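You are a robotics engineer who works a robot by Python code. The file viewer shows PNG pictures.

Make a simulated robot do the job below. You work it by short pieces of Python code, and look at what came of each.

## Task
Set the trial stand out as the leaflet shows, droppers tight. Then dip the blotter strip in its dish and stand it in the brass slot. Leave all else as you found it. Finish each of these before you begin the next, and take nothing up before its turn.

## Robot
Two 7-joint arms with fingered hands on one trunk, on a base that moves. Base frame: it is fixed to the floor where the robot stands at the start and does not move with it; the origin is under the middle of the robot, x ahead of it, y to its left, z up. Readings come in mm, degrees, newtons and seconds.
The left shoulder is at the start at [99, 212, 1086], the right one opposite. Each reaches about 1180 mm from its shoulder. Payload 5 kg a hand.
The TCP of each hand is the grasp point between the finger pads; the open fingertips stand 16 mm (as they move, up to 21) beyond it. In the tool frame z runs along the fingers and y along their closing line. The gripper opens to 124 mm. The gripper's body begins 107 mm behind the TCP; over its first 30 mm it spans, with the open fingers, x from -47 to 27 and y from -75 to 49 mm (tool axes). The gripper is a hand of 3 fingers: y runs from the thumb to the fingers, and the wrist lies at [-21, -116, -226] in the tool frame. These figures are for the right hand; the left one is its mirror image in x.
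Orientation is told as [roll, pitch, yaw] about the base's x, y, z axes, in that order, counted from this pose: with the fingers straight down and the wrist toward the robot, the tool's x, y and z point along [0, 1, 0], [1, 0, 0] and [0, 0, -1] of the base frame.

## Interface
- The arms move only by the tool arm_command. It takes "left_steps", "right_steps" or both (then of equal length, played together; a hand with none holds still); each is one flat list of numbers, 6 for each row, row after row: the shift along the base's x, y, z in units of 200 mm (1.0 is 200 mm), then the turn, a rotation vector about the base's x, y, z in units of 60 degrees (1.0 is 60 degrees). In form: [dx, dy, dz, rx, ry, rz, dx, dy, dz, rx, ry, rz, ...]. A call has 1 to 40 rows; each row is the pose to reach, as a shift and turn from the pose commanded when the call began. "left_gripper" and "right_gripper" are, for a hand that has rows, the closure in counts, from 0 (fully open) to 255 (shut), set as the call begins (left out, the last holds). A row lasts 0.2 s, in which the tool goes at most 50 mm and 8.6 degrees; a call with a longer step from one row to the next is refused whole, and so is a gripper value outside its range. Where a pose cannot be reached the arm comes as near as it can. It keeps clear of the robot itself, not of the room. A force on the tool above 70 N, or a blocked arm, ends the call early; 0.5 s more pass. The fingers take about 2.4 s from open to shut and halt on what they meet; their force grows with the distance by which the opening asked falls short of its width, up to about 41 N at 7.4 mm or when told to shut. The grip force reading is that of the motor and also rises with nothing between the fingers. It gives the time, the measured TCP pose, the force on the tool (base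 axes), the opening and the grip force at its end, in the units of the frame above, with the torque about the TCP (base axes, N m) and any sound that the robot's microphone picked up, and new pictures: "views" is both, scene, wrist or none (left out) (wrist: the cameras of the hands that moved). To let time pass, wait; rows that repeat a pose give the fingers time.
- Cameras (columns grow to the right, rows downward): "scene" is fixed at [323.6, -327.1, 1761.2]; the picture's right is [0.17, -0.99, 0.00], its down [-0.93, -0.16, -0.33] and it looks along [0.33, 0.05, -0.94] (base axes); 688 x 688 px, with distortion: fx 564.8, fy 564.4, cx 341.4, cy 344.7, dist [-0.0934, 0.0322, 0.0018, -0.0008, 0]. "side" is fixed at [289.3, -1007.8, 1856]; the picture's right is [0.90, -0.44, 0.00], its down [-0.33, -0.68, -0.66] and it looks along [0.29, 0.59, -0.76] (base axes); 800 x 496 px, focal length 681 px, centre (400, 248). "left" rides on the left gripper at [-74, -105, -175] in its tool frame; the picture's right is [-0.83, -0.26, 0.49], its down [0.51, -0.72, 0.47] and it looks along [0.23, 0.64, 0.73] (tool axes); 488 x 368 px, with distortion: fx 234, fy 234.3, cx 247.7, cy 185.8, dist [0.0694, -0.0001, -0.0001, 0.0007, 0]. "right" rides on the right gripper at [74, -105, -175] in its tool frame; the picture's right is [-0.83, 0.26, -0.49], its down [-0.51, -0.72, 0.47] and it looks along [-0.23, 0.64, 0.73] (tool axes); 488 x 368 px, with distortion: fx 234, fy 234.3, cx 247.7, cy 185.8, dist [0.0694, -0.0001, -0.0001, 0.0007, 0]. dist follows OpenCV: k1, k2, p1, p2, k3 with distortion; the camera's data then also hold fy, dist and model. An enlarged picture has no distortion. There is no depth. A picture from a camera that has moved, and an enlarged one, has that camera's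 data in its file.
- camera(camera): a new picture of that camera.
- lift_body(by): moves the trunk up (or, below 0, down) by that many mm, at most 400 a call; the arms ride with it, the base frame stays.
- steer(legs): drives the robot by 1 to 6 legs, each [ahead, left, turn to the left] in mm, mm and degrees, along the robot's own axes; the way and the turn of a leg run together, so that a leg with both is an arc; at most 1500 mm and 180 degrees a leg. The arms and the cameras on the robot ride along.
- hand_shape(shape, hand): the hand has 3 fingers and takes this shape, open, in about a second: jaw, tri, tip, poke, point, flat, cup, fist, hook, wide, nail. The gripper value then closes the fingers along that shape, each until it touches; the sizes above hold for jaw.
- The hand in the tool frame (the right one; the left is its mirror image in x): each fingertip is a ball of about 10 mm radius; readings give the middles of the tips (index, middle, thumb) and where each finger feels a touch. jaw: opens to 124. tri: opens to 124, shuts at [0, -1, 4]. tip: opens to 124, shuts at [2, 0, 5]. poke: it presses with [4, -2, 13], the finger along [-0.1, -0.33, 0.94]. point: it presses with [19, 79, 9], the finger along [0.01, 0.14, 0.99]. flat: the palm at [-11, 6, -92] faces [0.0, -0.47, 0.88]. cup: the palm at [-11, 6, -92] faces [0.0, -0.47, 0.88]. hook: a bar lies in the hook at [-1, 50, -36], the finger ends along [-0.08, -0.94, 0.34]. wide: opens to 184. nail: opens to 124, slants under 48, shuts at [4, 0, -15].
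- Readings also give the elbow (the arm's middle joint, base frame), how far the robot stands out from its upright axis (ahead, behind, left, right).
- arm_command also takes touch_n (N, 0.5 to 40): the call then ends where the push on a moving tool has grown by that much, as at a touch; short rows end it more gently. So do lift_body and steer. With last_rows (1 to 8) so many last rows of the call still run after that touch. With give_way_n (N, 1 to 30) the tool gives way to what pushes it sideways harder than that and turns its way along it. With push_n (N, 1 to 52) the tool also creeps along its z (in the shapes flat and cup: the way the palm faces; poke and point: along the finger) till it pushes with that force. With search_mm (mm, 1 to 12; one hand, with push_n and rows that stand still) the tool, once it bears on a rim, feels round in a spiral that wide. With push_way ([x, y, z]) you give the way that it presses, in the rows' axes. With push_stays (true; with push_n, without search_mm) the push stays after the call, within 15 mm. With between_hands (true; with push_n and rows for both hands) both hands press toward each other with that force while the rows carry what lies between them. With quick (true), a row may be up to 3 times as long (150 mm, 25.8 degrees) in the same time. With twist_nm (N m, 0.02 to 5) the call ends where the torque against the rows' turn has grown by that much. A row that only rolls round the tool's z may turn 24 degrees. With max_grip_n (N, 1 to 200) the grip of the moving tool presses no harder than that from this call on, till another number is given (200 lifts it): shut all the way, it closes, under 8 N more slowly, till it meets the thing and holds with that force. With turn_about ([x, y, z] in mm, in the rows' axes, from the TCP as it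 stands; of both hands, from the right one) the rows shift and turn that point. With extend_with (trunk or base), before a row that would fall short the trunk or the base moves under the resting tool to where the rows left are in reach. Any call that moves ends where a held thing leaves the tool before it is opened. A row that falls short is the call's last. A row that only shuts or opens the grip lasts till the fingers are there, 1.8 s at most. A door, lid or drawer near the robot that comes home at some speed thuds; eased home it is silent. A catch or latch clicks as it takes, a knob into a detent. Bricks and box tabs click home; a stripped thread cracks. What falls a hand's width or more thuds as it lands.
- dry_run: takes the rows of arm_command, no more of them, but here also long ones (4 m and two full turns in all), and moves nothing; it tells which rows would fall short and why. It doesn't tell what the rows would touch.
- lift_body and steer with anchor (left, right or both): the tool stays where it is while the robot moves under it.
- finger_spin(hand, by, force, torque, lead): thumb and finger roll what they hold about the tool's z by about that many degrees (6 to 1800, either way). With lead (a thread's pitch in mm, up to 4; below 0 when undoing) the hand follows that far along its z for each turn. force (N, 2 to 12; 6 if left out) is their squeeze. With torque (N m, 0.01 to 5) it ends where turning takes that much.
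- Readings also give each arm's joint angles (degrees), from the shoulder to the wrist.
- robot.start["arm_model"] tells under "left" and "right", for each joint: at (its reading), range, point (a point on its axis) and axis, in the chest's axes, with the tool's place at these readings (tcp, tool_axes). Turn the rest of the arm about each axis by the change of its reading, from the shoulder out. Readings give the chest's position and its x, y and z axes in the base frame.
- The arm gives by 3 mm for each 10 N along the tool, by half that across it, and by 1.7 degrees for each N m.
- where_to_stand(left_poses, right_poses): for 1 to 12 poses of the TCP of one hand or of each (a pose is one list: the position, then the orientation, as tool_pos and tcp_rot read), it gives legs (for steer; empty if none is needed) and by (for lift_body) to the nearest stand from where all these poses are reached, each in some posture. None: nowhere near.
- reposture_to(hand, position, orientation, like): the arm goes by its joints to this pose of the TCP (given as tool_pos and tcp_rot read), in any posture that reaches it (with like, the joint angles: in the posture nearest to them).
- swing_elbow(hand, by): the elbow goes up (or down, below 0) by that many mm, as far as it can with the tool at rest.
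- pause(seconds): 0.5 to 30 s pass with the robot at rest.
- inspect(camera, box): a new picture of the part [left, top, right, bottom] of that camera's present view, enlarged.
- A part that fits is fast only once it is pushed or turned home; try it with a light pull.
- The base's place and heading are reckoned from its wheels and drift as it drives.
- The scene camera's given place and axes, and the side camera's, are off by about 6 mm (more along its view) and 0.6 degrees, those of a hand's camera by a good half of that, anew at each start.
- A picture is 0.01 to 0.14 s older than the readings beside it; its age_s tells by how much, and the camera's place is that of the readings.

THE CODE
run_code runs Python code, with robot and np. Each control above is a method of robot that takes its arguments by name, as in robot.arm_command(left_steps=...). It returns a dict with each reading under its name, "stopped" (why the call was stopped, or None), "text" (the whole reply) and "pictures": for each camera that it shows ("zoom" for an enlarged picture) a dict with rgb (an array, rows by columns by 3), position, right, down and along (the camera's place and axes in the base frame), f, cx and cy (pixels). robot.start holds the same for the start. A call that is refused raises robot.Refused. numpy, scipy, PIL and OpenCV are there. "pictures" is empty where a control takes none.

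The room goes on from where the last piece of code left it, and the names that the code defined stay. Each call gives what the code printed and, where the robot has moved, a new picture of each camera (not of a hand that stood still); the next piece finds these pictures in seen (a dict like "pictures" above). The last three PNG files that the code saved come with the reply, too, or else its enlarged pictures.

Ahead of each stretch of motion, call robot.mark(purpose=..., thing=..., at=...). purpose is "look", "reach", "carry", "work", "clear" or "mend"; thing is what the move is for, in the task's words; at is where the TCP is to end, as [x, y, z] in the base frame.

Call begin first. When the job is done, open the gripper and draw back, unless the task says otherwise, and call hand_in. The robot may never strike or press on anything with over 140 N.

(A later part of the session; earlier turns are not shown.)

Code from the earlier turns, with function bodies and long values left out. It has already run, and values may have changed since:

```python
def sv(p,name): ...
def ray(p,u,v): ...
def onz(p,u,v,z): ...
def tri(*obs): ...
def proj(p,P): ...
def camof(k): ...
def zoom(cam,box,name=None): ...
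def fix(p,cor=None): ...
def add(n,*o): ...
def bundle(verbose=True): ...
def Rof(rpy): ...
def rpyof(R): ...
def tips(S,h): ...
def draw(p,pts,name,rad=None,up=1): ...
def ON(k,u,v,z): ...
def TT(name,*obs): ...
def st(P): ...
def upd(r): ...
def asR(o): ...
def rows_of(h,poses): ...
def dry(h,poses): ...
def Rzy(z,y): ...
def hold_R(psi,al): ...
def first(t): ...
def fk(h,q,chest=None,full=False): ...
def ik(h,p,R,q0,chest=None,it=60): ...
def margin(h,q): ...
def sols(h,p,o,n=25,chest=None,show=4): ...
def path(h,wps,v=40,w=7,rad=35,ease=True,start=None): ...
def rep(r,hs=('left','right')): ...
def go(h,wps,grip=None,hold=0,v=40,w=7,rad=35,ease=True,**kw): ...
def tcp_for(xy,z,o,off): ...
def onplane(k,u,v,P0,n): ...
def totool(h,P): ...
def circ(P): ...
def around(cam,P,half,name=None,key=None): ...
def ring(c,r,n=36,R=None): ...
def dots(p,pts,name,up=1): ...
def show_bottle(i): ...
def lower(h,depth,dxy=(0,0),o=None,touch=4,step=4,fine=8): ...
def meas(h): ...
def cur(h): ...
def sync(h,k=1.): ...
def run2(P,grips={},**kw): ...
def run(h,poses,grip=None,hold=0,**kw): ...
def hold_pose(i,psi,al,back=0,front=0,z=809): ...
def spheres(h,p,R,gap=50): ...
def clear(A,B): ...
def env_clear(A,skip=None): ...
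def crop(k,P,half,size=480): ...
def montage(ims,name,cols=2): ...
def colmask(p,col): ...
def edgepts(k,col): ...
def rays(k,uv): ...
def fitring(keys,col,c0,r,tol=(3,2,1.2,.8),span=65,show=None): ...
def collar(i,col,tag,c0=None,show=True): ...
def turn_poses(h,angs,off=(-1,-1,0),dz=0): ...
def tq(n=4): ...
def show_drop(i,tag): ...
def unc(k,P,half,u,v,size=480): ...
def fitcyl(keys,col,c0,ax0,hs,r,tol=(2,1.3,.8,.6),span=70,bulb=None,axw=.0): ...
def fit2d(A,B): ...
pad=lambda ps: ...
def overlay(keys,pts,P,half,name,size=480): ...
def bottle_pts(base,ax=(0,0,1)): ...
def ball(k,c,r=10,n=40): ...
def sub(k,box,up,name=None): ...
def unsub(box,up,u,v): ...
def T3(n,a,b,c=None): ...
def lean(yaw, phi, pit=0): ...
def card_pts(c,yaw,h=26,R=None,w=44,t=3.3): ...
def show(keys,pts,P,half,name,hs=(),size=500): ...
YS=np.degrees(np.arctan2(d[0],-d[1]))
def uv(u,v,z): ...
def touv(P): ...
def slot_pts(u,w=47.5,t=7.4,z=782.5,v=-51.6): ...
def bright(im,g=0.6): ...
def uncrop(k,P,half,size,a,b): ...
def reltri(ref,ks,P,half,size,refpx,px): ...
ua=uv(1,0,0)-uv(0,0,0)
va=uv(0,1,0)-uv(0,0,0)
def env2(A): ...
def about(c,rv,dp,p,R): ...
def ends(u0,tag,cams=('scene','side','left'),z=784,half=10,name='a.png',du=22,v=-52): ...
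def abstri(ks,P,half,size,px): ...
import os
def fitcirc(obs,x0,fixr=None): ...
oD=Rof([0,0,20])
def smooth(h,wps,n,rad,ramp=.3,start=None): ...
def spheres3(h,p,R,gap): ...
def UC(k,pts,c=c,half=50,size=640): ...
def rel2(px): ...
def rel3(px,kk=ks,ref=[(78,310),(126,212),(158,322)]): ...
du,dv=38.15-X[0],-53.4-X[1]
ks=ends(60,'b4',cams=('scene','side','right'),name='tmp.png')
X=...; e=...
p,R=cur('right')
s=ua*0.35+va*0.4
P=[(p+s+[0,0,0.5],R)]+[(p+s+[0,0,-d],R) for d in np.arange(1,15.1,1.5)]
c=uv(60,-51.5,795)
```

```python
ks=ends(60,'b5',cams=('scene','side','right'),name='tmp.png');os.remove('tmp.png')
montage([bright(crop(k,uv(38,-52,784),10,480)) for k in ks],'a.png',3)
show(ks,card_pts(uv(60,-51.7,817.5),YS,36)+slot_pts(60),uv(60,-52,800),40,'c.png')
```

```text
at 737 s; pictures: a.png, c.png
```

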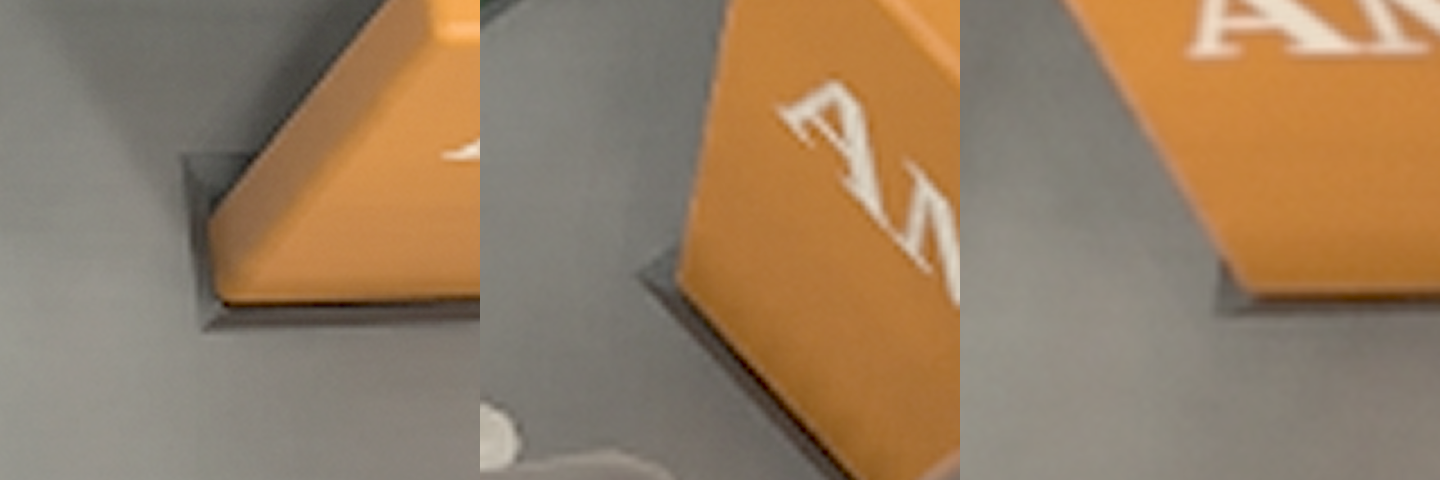

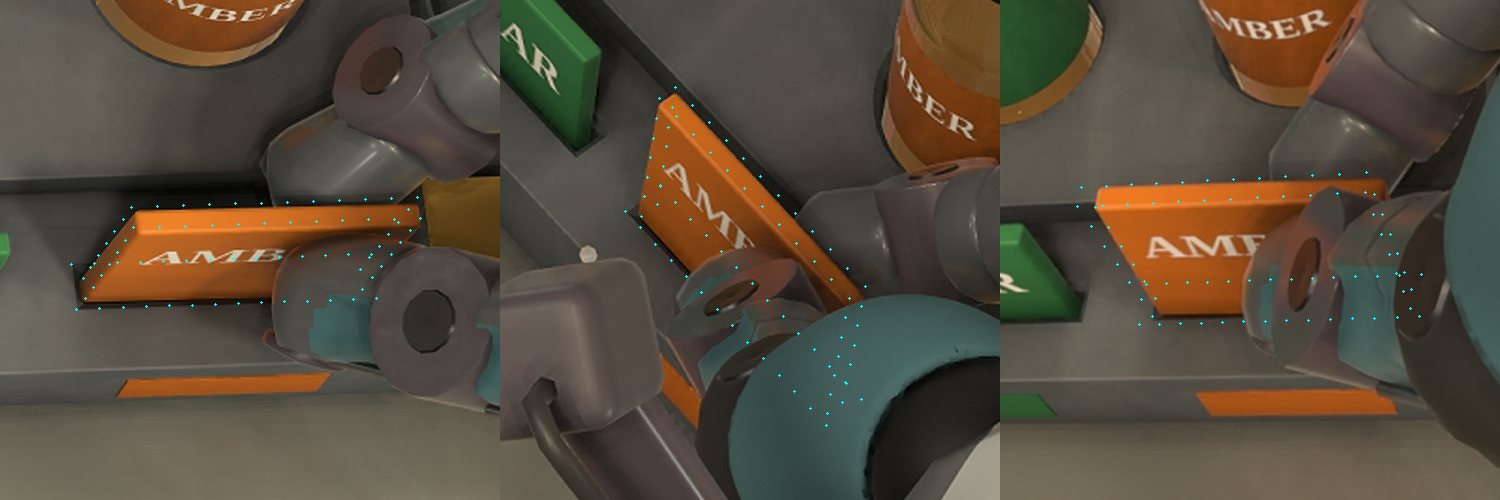

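```python
p,R=cur('right');pin=p+R@[2,0.8,4]
q=about(pin,va*(-2.2),va*0.4+ua*0.1+[0,0,1.3],p,R)
P=[about(pin,va*(-1.0),va*0.3+[0,0,1.3],p,R),q]+[(q[0]+[0,0,-d],q[1]) for d in np.arange(1.5,15.6,1.5)]
r=run('right',P,touch_n=5)
c=uv(60,-51.5,795)
for cam,k in [('side','sd_a6'),('scene','sc_a6'),('right','r_a6')]: around(cam,c,55,None,k)
show(['sc_a6','sd_a6','r_a6'],card_pts(uv(60,-51.7,805),YS,22)+slot_pts(60),c,40,'c.png')
```

```text
t 744.3 stopped: stopped in row 12 (right hand): the force on the tool changed by as much as was asked; the commanded pose now lies on the row's line, as far along as the tool got
right [671.1, -536.7, 796.8] [41.8, 1.8, 2.1] F [0.4, -2.1, 1.4] T [0.01, 0.04, 0.0] gap 1.8 gf 7.9 
   tips [[4.9, 9.8, 4.4], [-11.6, -2.9, -71.1], [1.1, -9.2, 3.2]] q [36.8, 61.8, 12.2, 91.0, 101.4, -68.2, 4.6]
  > right_touch: [[3.3, 3.6, 4.1], -, [1.7, -0.4, 4.0]]
  > right joints allow a turn about the tool's z of: [190.0, -90.0]
  > stopped in row 12 (right hand): the force on the tool changed by as much as was asked; the commanded pose now lies on the row's line, as far along as the tool got
   est right [ 671.1 -536.7  796.8]
at 745 s; pictures: scene, right, side, c.png
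```

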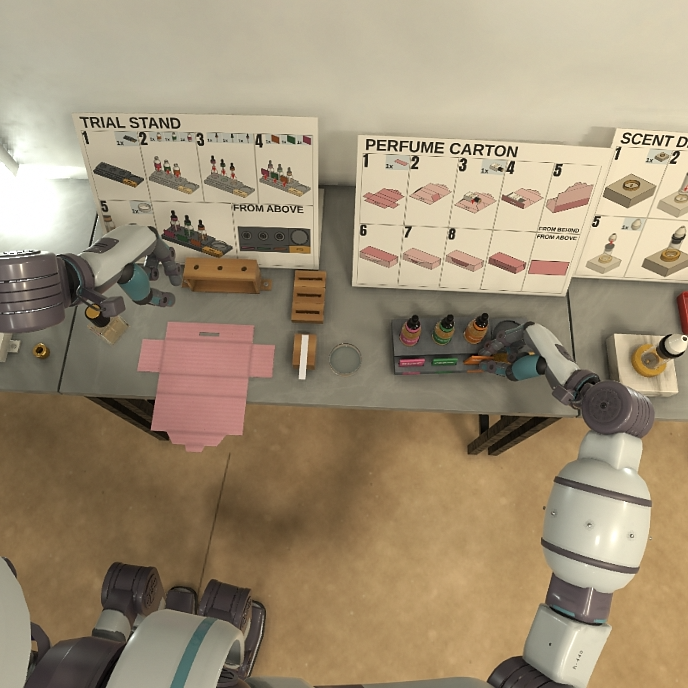

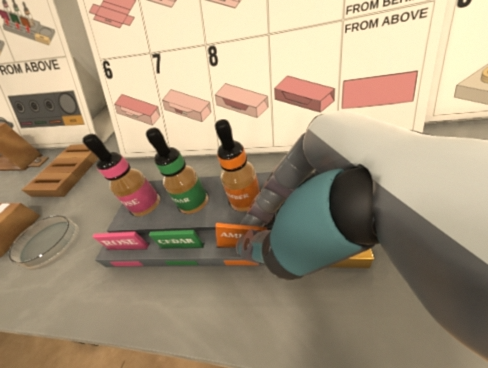

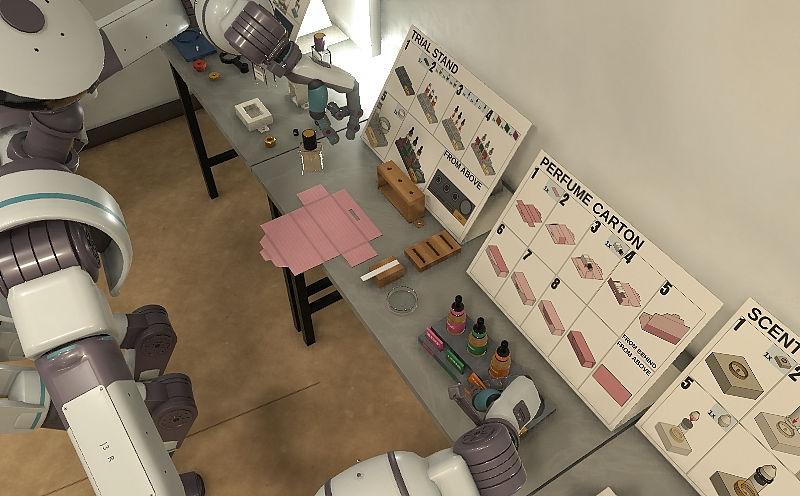

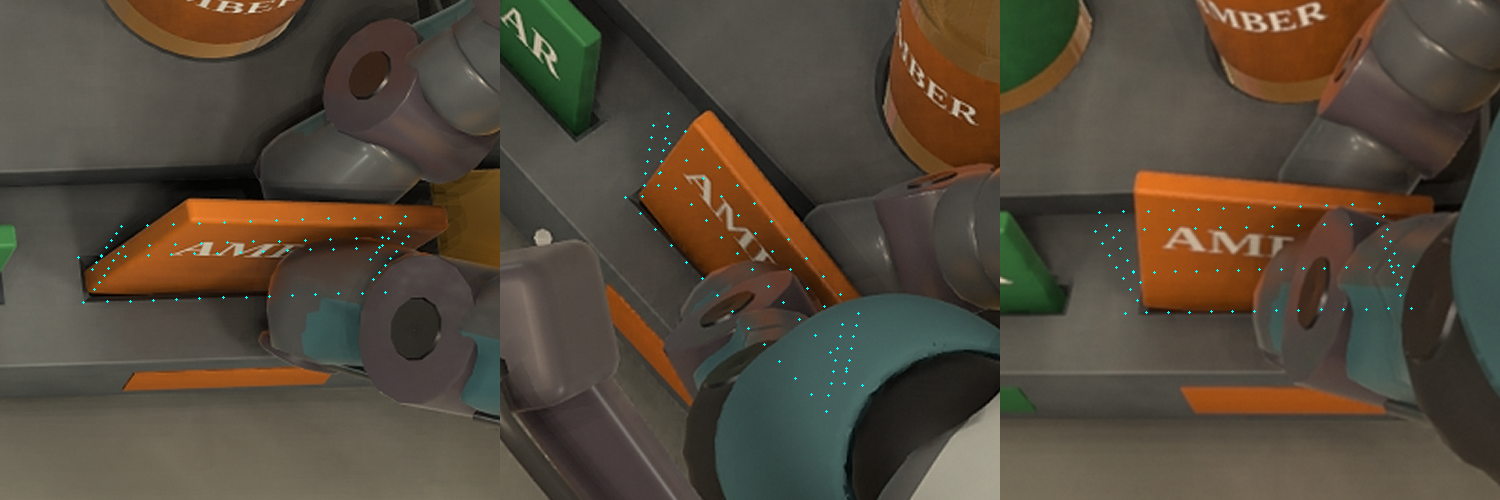

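```python
ks=['sc_a6','sd_a6','r_a6'];cc=uv(60,-51.5,795)
def rel4(px,ref=[(85,303),(126,198),(141,311)]):
    idx=[i for i,a in enumerate(px) if a is not None]
    return reltri(uv(60-23.75,-55.3,782.5),[ks[i] for i in idx],cc,40,500,[ref[i] for i in idx],[px[i] for i in idx])
TLb=rel4([(188,198),(208,110),(138,171)]);TLf=rel4([(189,220),(194,121),(134,194)]);TRb=rel4([(446,208),None,(432,198)]);BL=rel4([(90,293),(141,199),(144,306)])
print(TLb,TLf,TRb,BL,sep='\n')
print(np.degrees(np.arctan2(TLf[0][0]-BL[0][0],TLf[0][2]-BL[0][2])),np.degrees(np.arctan2(TLb[0][2]-TRb[0][2],TRb[0][0]-TLb[0][0])))
p,R=cur('right');B0=uv(37.2,-52.2,782)
for rot,u_,z_ in [(16,38.3,785),(16,38.3,769),(19,40.5,780)]:
    q=about(B0,-va*rot,uv(u_,-51.7,z_)-B0,p,R);print(touv(q[0]),rpyof(q[1]),env2(spheres('right',*q,3)),env2(spheres('right',*q,12))[0])
```

```text
(array([ 45.5, -49.9, 816.2]), array([0.5, 0.1, 0.5]))
(array([ 45.4, -53. , 815.5]), array([0.4, 0.5, 0.8]))
(array([ 87.8, -49.3, 805.3]), array([0.4, 0.4]))
(array([ 37.2, -53.8, 782.3]), array([0.2, 0.7, 0.8]))
13.894161267815061 14.46538159460015
[ 69.7 -52.6 809.4] [26.  -0.9  2. ] (array([110.2,  55.2,   7.5]), np.float64(795.6)) [109.6  53.7   5.3]
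[ 69.7 -52.6 793.4] [26.  -0.9  2. ] (array([110.2,  55.2,   6.1]), np.float64(779.6)) [109.6  53.7   4.8]
[ 70.6 -52.6 806. ] [23.1 -1.4  2. ] (array([111.2,  56.1,   7.1]), np.float64(792.1)) [110.6  54.6   4.8]
at 745 s; pictures: none, as the robot has not moved
```

```python
P=[about(B0,-va*rot,uv(u_,v_,z_)-B0,p,R) for rot,u_,v_,z_ in [(3,37.2,-52.2,782.3),(7.5,37.3,-52.2,783),(12,37.8,-52.1,784.2),(16,39,-51.9,784.8),(18.5,39.8,-51.8,784.3)]]
print([env2(spheres('right',*q,3))[0].min() for q in P],first(dry('right',P)['text']))
r=run('right',P)
ks=ends(60,'b6',cams=('scene','side','right'),name='tmp.png');os.remove('tmp.png')
montage([bright(crop(k,uv(38,-52,784),10,480)) for k in ks],'a.png',3)
show(ks,slot_pts(60),uv(60,-52,800),40,'c.png')
```

```text
[np.float64(12.8), np.float64(10.9), np.float64(9.0), np.float64(8.1), np.float64(7.6)] every row is in reach
t 750.9 stopped: None
right [671.0, -532.8, 810.0] [23.4, -1.1, 1.8] F [-0.1, -0.8, 0.5] T [0.0, -0.02, -0.01] gap 0.0 gf 8.0 
   tips [[4.9, 9.8, 4.4], [-11.6, -2.9, -71.1], [0.6, -9.7, 4.0]] q [32.1, 67.6, 13.2, 101.6, 87.3, -62.7, 9.6]
  > right_touch: [[2.9, 3.2, 5.7], -, [1.9, -1.2, 5.2]]
  > right joints allow a turn about the tool's z of: [170.0, -170.0]
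   est right [ 670.8 -532.7  810. ]
at 752 s; pictures: scene, right, side, a.png, c.png
```

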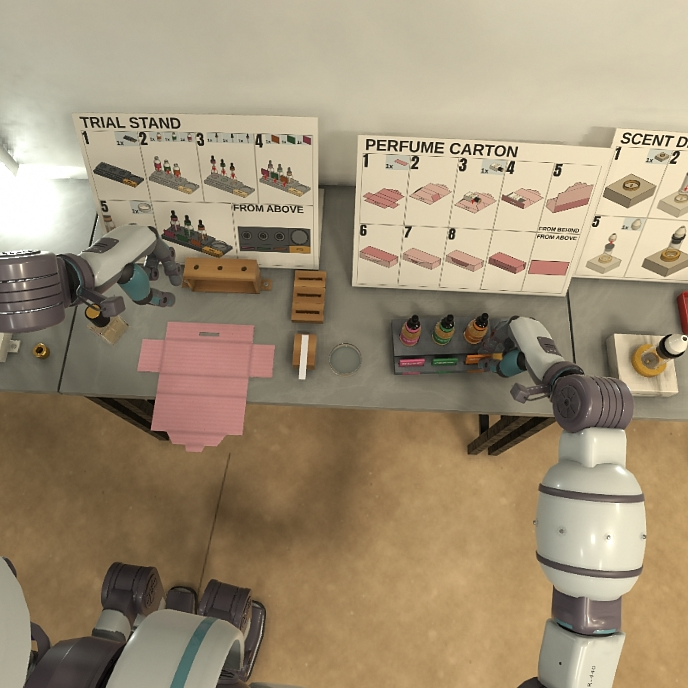

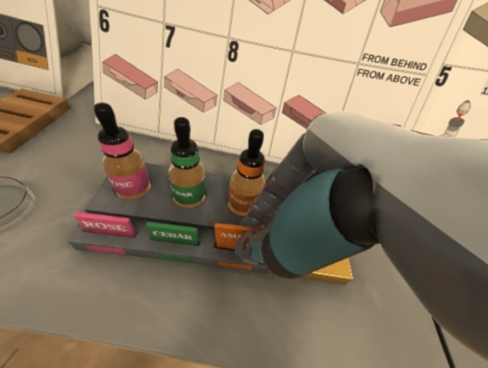

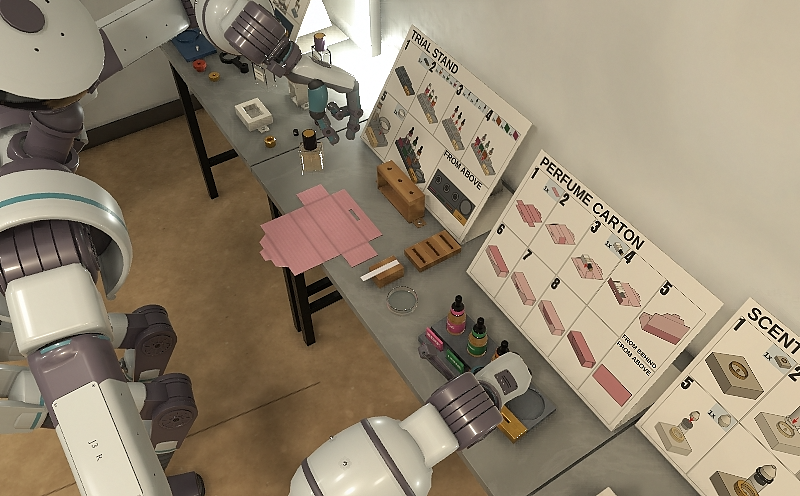

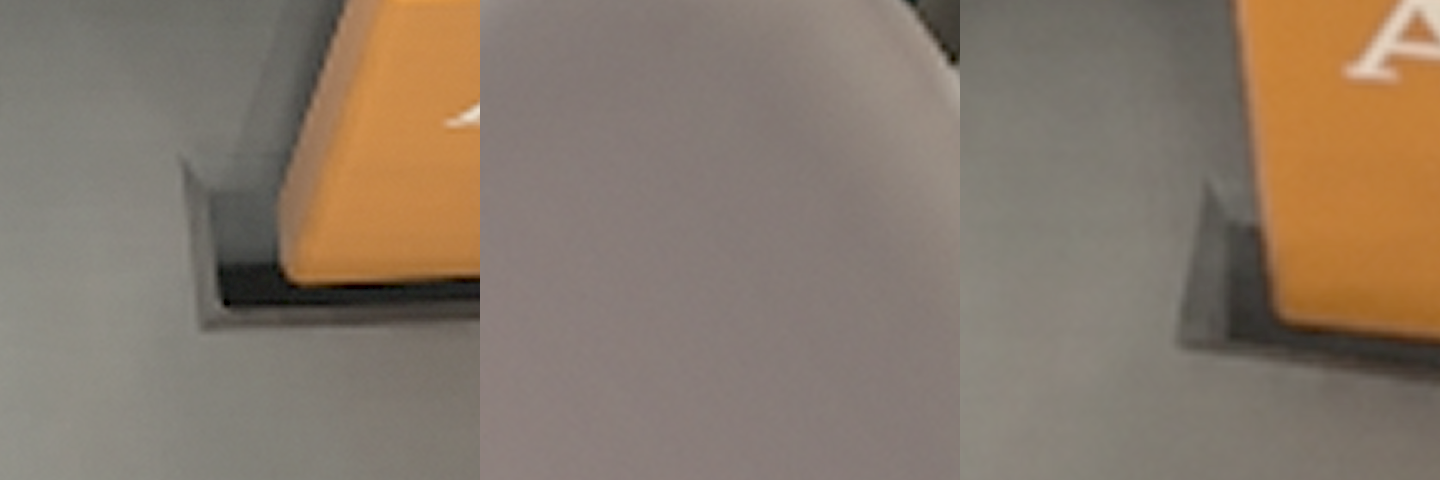

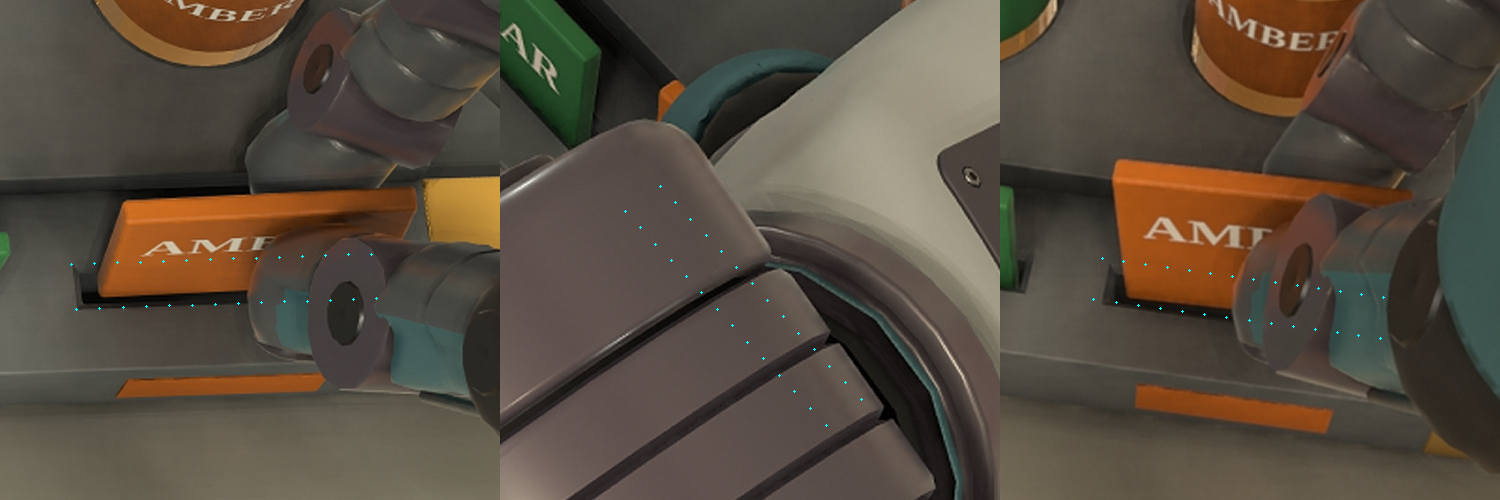

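```python
k2=[ks[0],ks[2]]
X,e=reltri(uv(60-23.75,-55.3,782.5),k2,uv(38,-52,784),10,480,[(200,333),(215,350)],[(288,287),(317,324)]);print(X,e)
ref=[(77,310),(126,212),(103,303)]
TLb=rel3([(125,200),(177,79),(117,158)],ks,ref);TLf=rel3([(124,220),(158,89),(113,180)],ks,ref);TRb=rel3([(414,188),None,(411,192)],ks,ref);print(TLb,TLf,TRb,sep='\n')
print('tilt',np.degrees(np.arctan2(X[0]-TLf[0][0],TLf[0][2]-X[2])),np.degrees(np.arctan2(TRb[0][2]-TLb[0][2],TRb[0][0]-TLb[0][0])))
```

```text
[ 40.1 -53.5 782.3] [0.1 0.1]
(array([ 37. , -48.9, 817.5]), array([0.2, 0. , 0.3]))
(array([ 36.7, -52.2, 817.1]), array([0.4, 0.3, 0.5]))
(array([ 80.5, -49.3, 820.1]), array([0.3, 0.3]))
tilt 5.565433484041585 3.5075431115224474
at 752 s; pictures: none, as the robot has not moved
```

```python
p,R=cur('right');B1_=uv(*X)
W=[(0,40.0,780.8),(0,38.9,780.3),(0.5,38.4,780.2),(2.5,38.3,780),(4.3,38.3,779.3)]+[(4.5,38.3,z) for z in np.arange(777.8,767.9,-1.5)]
P=[about(B1_,va*rot,uv(u_,X[1]-0.0,z_)-B1_,p,R) for rot,u_,z_ in W]
print([env2(spheres('right',*q,3))[0].min() for q in P])
r=run('right',P,touch_n=3.5)
c=uv(60,-51.5,795)
for cam,k in [('side','sd_a6'),('scene','sc_a6'),('right','r_a6')]: around(cam,c,55,None,k)
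show(['sc_a6','sd_a6','r_a6'],card_pts(uv(60,-51.7,805),YS,22)+slot_pts(60),c,40,'c.png')
```

```text
[np.float64(7.2), np.float64(6.4), np.float64(6.3), np.float64(7.1), np.float64(8.0), np.float64(8.1), np.float64(8.1), np.float64(7.8), np.float64(7.6), np.float64(7.5), np.float64(7.5), np.float64(7.5)]
t 759.1 stopped: stopped in row 12 (right hand): the force on the tool changed by as much as was asked; the commanded pose now lies on the row's line, as far along as the tool got
right [670.4, -532.1, 796.7] [27.8, -0.5, 1.8] F [0.1, 0.0, 0.3] T [-0.02, -0.04, -0.02] gap 0.0 gf 8.0 
   tips [[4.9, 9.8, 4.4], [-11.6, -2.9, -71.1], [0.6, -9.7, 4.0]] q [32.6, 65.6, 13.0, 99.2, 90.5, -63.2, 7.6]
  > right_touch: [[3.6, 2.5, 5.8], -, [2.0, -2.0, 4.3]]
  > right joints allow a turn about the tool's z of: [170.0, -160.0]
  > stopped in row 12 (right hand): the force on the tool changed by as much as was asked; the commanded pose now lies on the row's line, as far along as the tool got
   est right [ 670.4 -532.1  796.7]
at 760 s; pictures: scene, right, side, c.png
```

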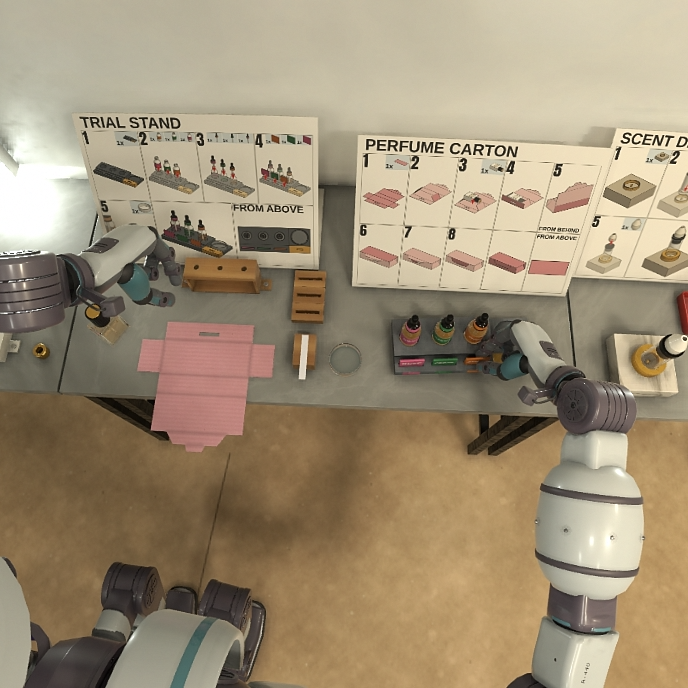

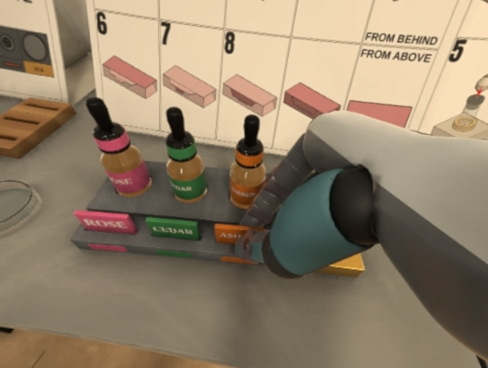

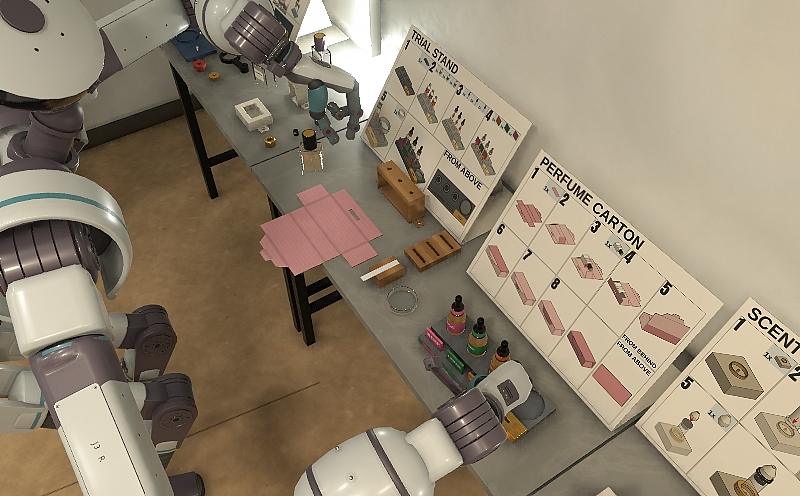

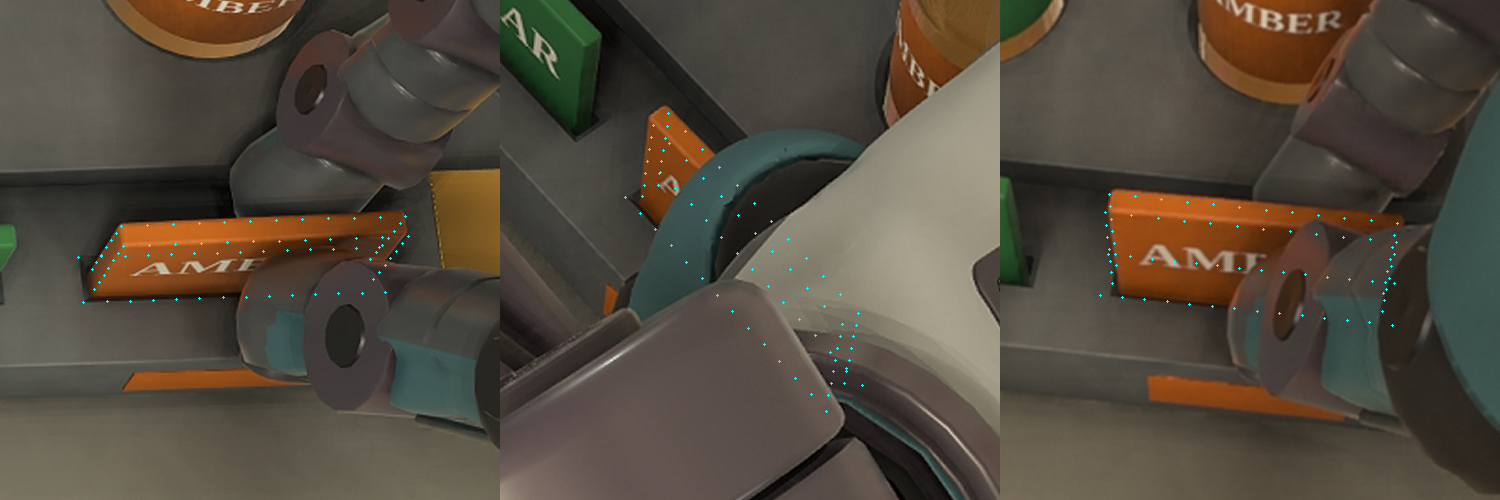

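```python
p,R=cur('right')
robot.mark(purpose='clear',thing='AMBER card',at=[float(x) for x in p+[0,0,30]])
r=run('right',[(p+[0,0,3],R)])
r=run('right',[cur('right')],grip=231,hold=1)
for cam,k in [('side','sd_a6'),('scene','sc_a6'),('right','r_a6')]: around(cam,c,55,None,k)
show(['sc_a6','sd_a6','r_a6'],card_pts(uv(60,-51.7,805),YS,22)+slot_pts(60),c,40,'c.png')
```

```text
t 760.9 stopped: None
right [671.2, -532.2, 800.7] [27.7, -0.5, 1.8] F [-0.1, 0.0, 0.3] T [0.01, -0.02, 0.01] gap 0.0 gf 8.3 
   tips [[4.9, 9.8, 4.4], [-11.6, -2.9, -71.1], [0.6, -9.7, 4.0]] q [32.6, 65.8, 13.1, 99.3, 90.6, -63.3, 7.8]
  > right_touch: [[2.6, 2.8, 5.0], -, [2.1, -0.8, 3.7]]
  > right joints allow a turn about the tool's z of: [170.0, -160.0]
   est right [ 670.6 -532.1  800. ]
t 762.7 stopped: None
right [671.1, -532.2, 800.8] [27.9, -0.4, 1.8] F [0.4, -0.5, 0.0] T [-0.01, -0.02, -0.03] gap 11.9 gf 0.0 
   tips [[3.2, 14.9, 5.5], [-13.2, -3.7, -57.1], [-0.3, -17.2, 3.4]] q [32.6, 65.8, 13.1, 99.3, 90.6, -63.3, 7.8]
  > left_mean force: [-0.15, 0.12, -0.07]
  > right_mean force: [-0.18, 0.19, 0.14]
  > right_touch: [[-4.8, 18.4, 13.8], -, -]
  > right joints allow a turn about the tool's z of: [170.0, -160.0]
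   est right [ 670.8 -532.2  800.2]
at 764 s; pictures: scene, right, side, c.png
```

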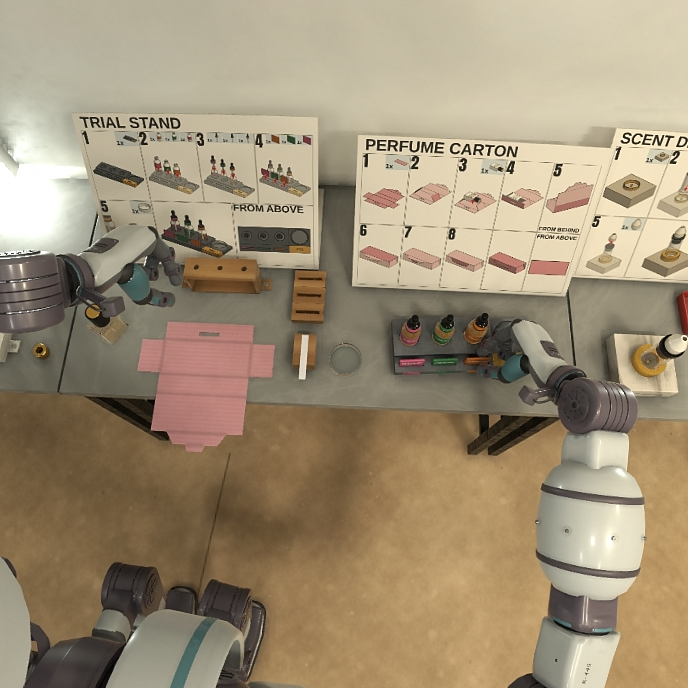

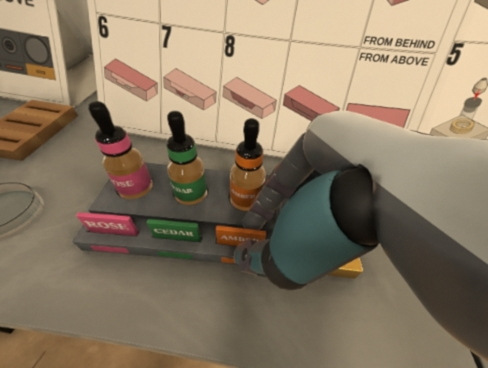

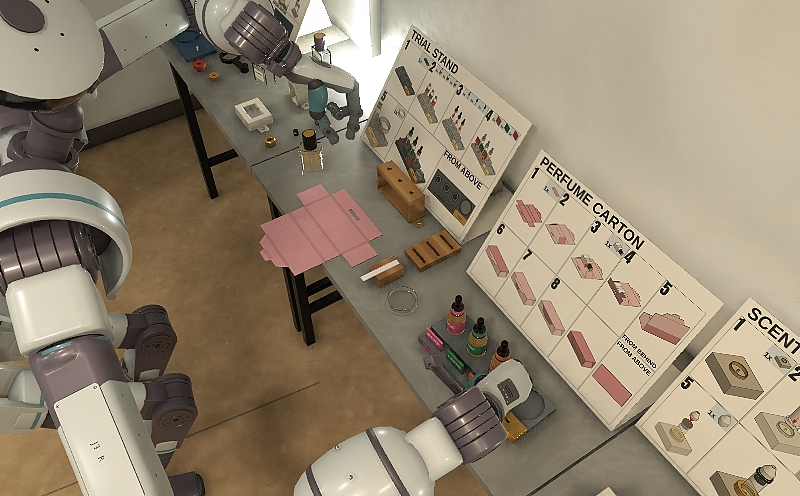

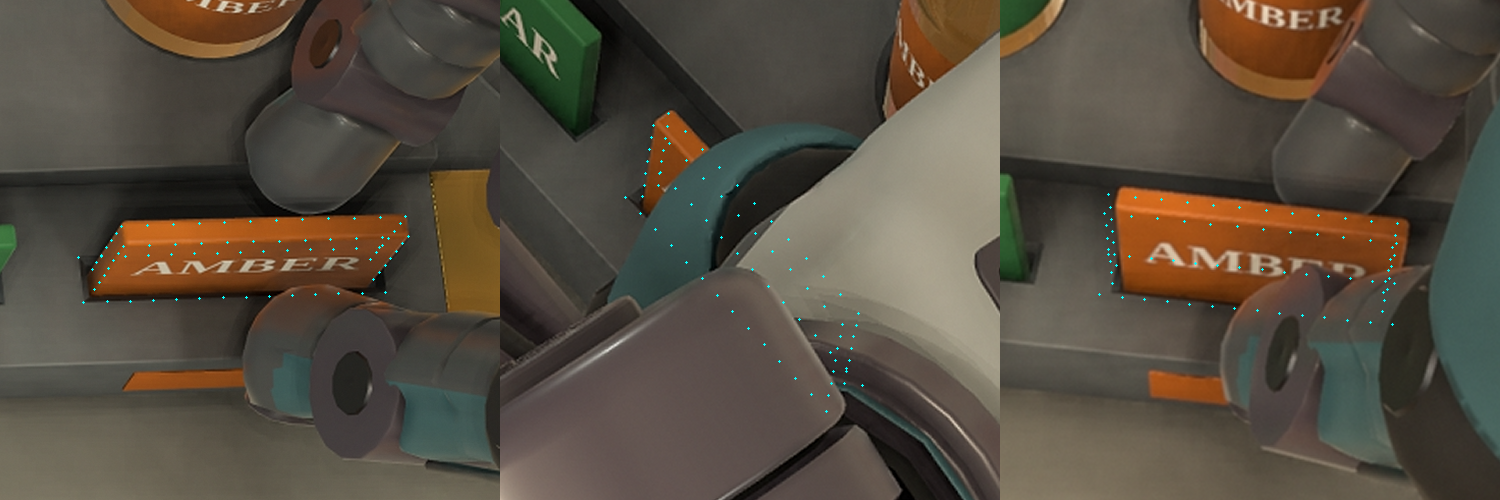

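```python
p,R=cur('right')
r=go('right',[(p+ua*3+[0,0,30],None)],v=11)
around('scene',uv(0,-40,800),100,None,'sc_s8');around('right',uv(10,-51,795),95,None,'r_s8')
show(['sc_s8','r_s8'],sum([card_pts(uv(u,-51.7,805),YS,22) for u in (-60,0,60)],[]),uv(0,-45,798),92,'c.png',size=750)
around('scene',[639,-284,772],45,'a.png','sc_d7');around('side',[639,-284,772],58,'b.png','sd_d7')
```

```text
t 769.3 stopped: None
right [670.4, -534.8, 829.7] [27.9, -0.4, 1.8] F [0.4, -0.8, -0.6] T [0.0, -0.01, 0.0] gap 11.0 gf 0.1 
   tips [[1.8, 15.9, 4.8], [-13.2, -3.7, -57.1], [-0.3, -17.2, 3.4]] q [33.6, 67.4, 14.1, 99.7, 91.8, -64.9, 9.1]
  > right joints allow a turn about the tool's z of: [180.0, -120.0]
   est right [ 671.1 -535.   830.1]
at 774 s; pictures: scene, right, side, c.png, a.png, b.png
```

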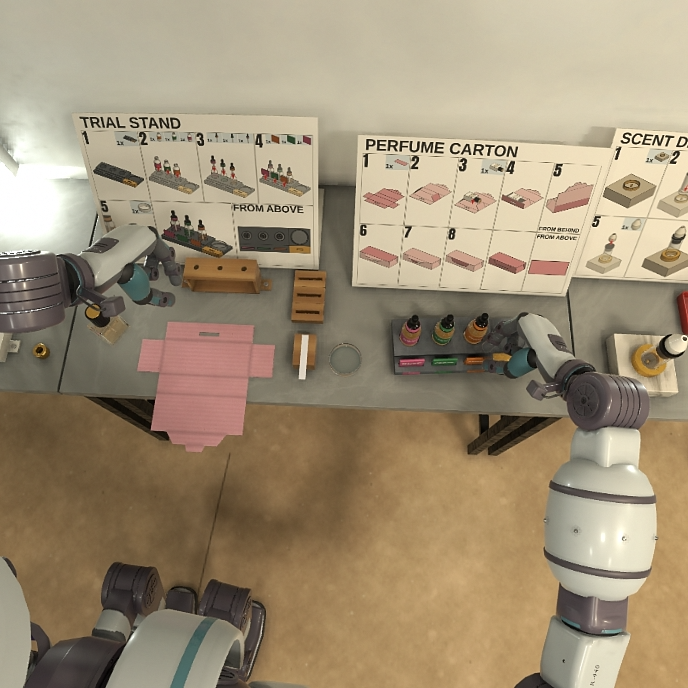

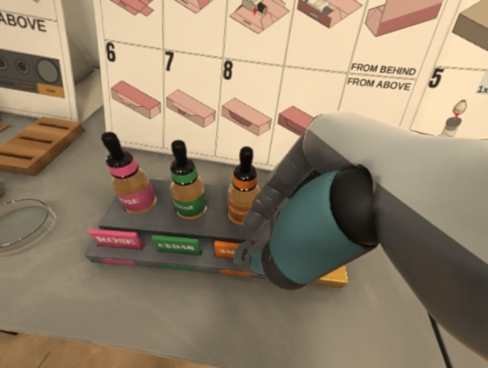

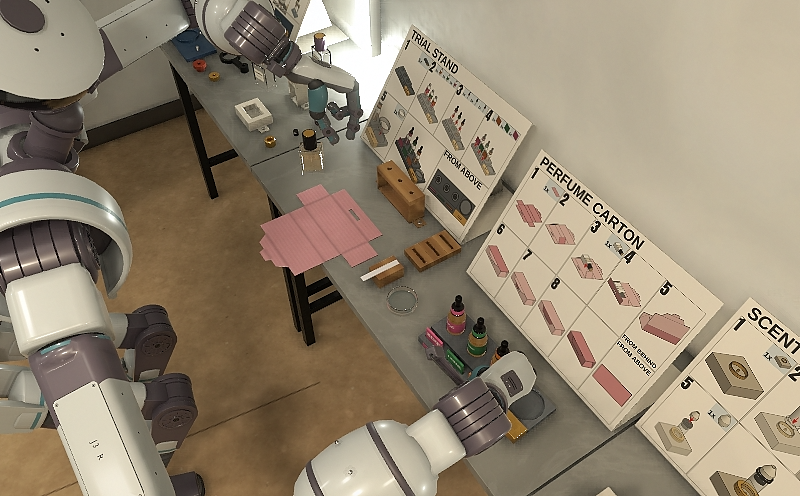

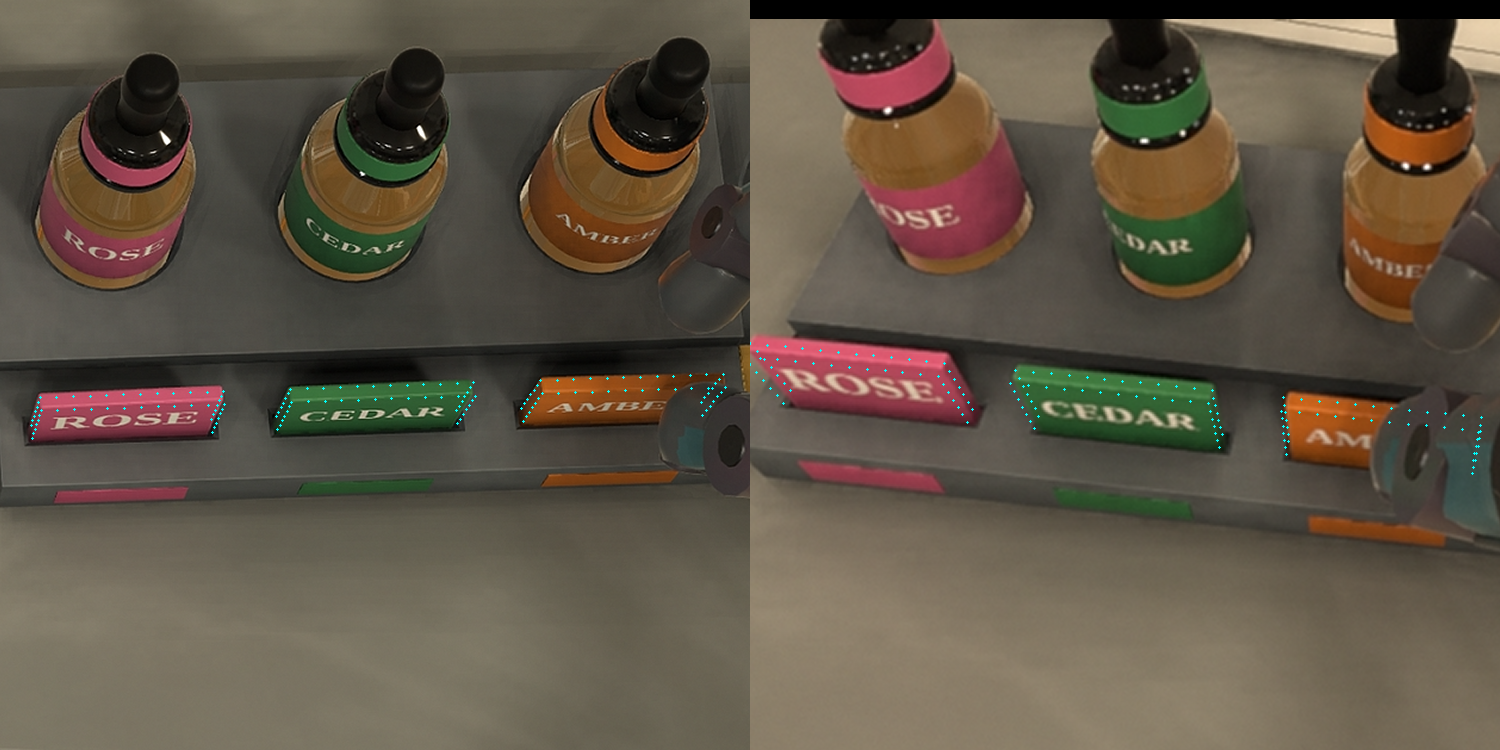

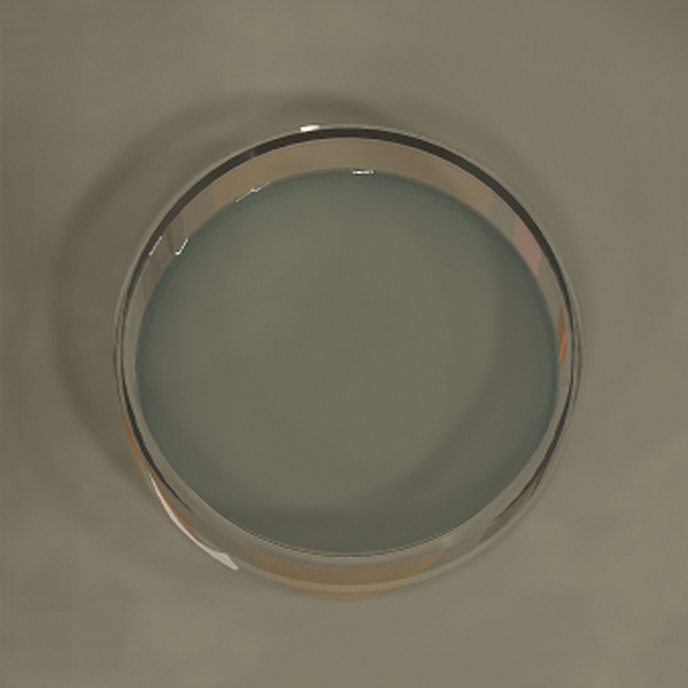

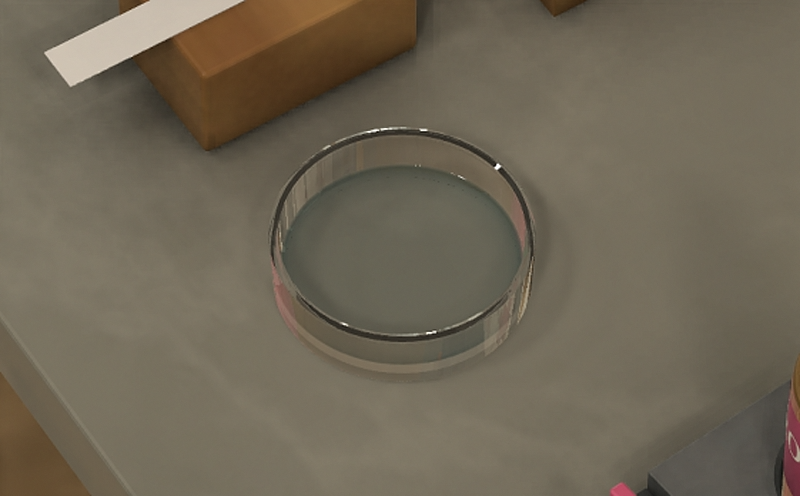

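```python
D1=np.array([637.8,-284.0,779.3]);tD=np.array([637.6,-281.0,780.4])
p,R=cur('right')
w2=[(p+[-40,-5,36],None),([598,-400,872],lean(14,-10)),(tD+[0,0,48],oD)]
P2=path('right',w2,v=38,w=7,rad=[25,60,5])
cl=[env2(spheres('right',*q,min(90,12+11*i)))[0].min() for i,q in enumerate(P2)];print(np.round(cl))
d=first(dry('right',P2)['text']);print(d)
if min(cl)>7 and 'every' in d:
    robot.mark(purpose='reach',thing='dish',at=[float(x) for x in tD])
    r=run('right',P2,grip=80)
    r=upd(robot.hand_shape(shape='tri',hand='right'))
    r=go('right',[(tD,oD)],grip=102,v=8)
    r=run('right',[cur('right')],grip=255,hold=3,max_grip_n=7)
    c=D1
    for cam,k in [('right','r_d8'),('left','l_d8'),('side','sd_d8')]: around(cam,c,70,None,k)
    show(['r_d8','l_d8','sd_d8'],ring(D1,30.6),c,52,'c.png')
```

```text
[19. 35. 37. 35. 36. 20. 28. 43. 66. 82. 90.]
every row is in reach
t 780.8 stopped: None
right [639.2, -280.7, 828.9] [0.0, -0.1, 19.7] F [0.0, -0.1, 0.4] T [-0.01, -0.02, -0.02] gap 88.1 gf 0.0 
   tips [[-0.4, 52.5, 5.7], [-13.2, -3.7, -57.1], [-0.4, -53.4, 4.2]] q [62.9, 61.5, -21.8, 129.4, 57.6, -78.8, 27.0]
  > right joints allow a turn about the tool's z of: [120.0, -210.0]
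   est right [ 638.1 -280.9  828.5]
t 783.9 stopped: None
right [639.2, -280.6, 779.9] [0.0, -0.1, 19.7] F [0.4, 0.3, -0.3] T [-0.01, -0.01, -0.02] gap 76.1 gf 0.1 
   tips [[11.8, 47.0, 5.9], [-12.7, 46.5, 4.9], [-0.7, -48.2, 3.6]] q [57.8, 61.2, -22.9, 128.4, 53.4, -74.1, 26.5]
  > right joints allow a turn about the tool's z of: [120.0, -210.0]
   est right [ 638.1 -280.9  780.2]
t 785.9 stopped: None
right [639.2, -280.7, 780.1] [0.0, -0.1, 19.7] F [0.5, -0.2, -0.6] T [0.0, 0.02, 0.0] gap 52.0 gf 6.6 
   tips [[12.3, 33.5, 4.6], [-11.7, 34.4, 5.3], [-0.1, -40.6, 4.1]] q [57.8, 61.2, -22.9, 128.4, 53.4, -74.1, 26.5]
  > left_mean force: [0.24, -0.03, 0.0]
  > right_mean force: [0.07, -0.1, 0.15]
  > right_touch: [[9.6, 26.2, 4.8], [-8.7, 26.6, 4.5], [0.3, -31.6, 2.9]]
  > right joints allow a turn about the tool's z of: [120.0, -210.0]
   est right [ 638.4 -280.8  780.2]
at 787 s; pictures: scene, right, side, c.png
```

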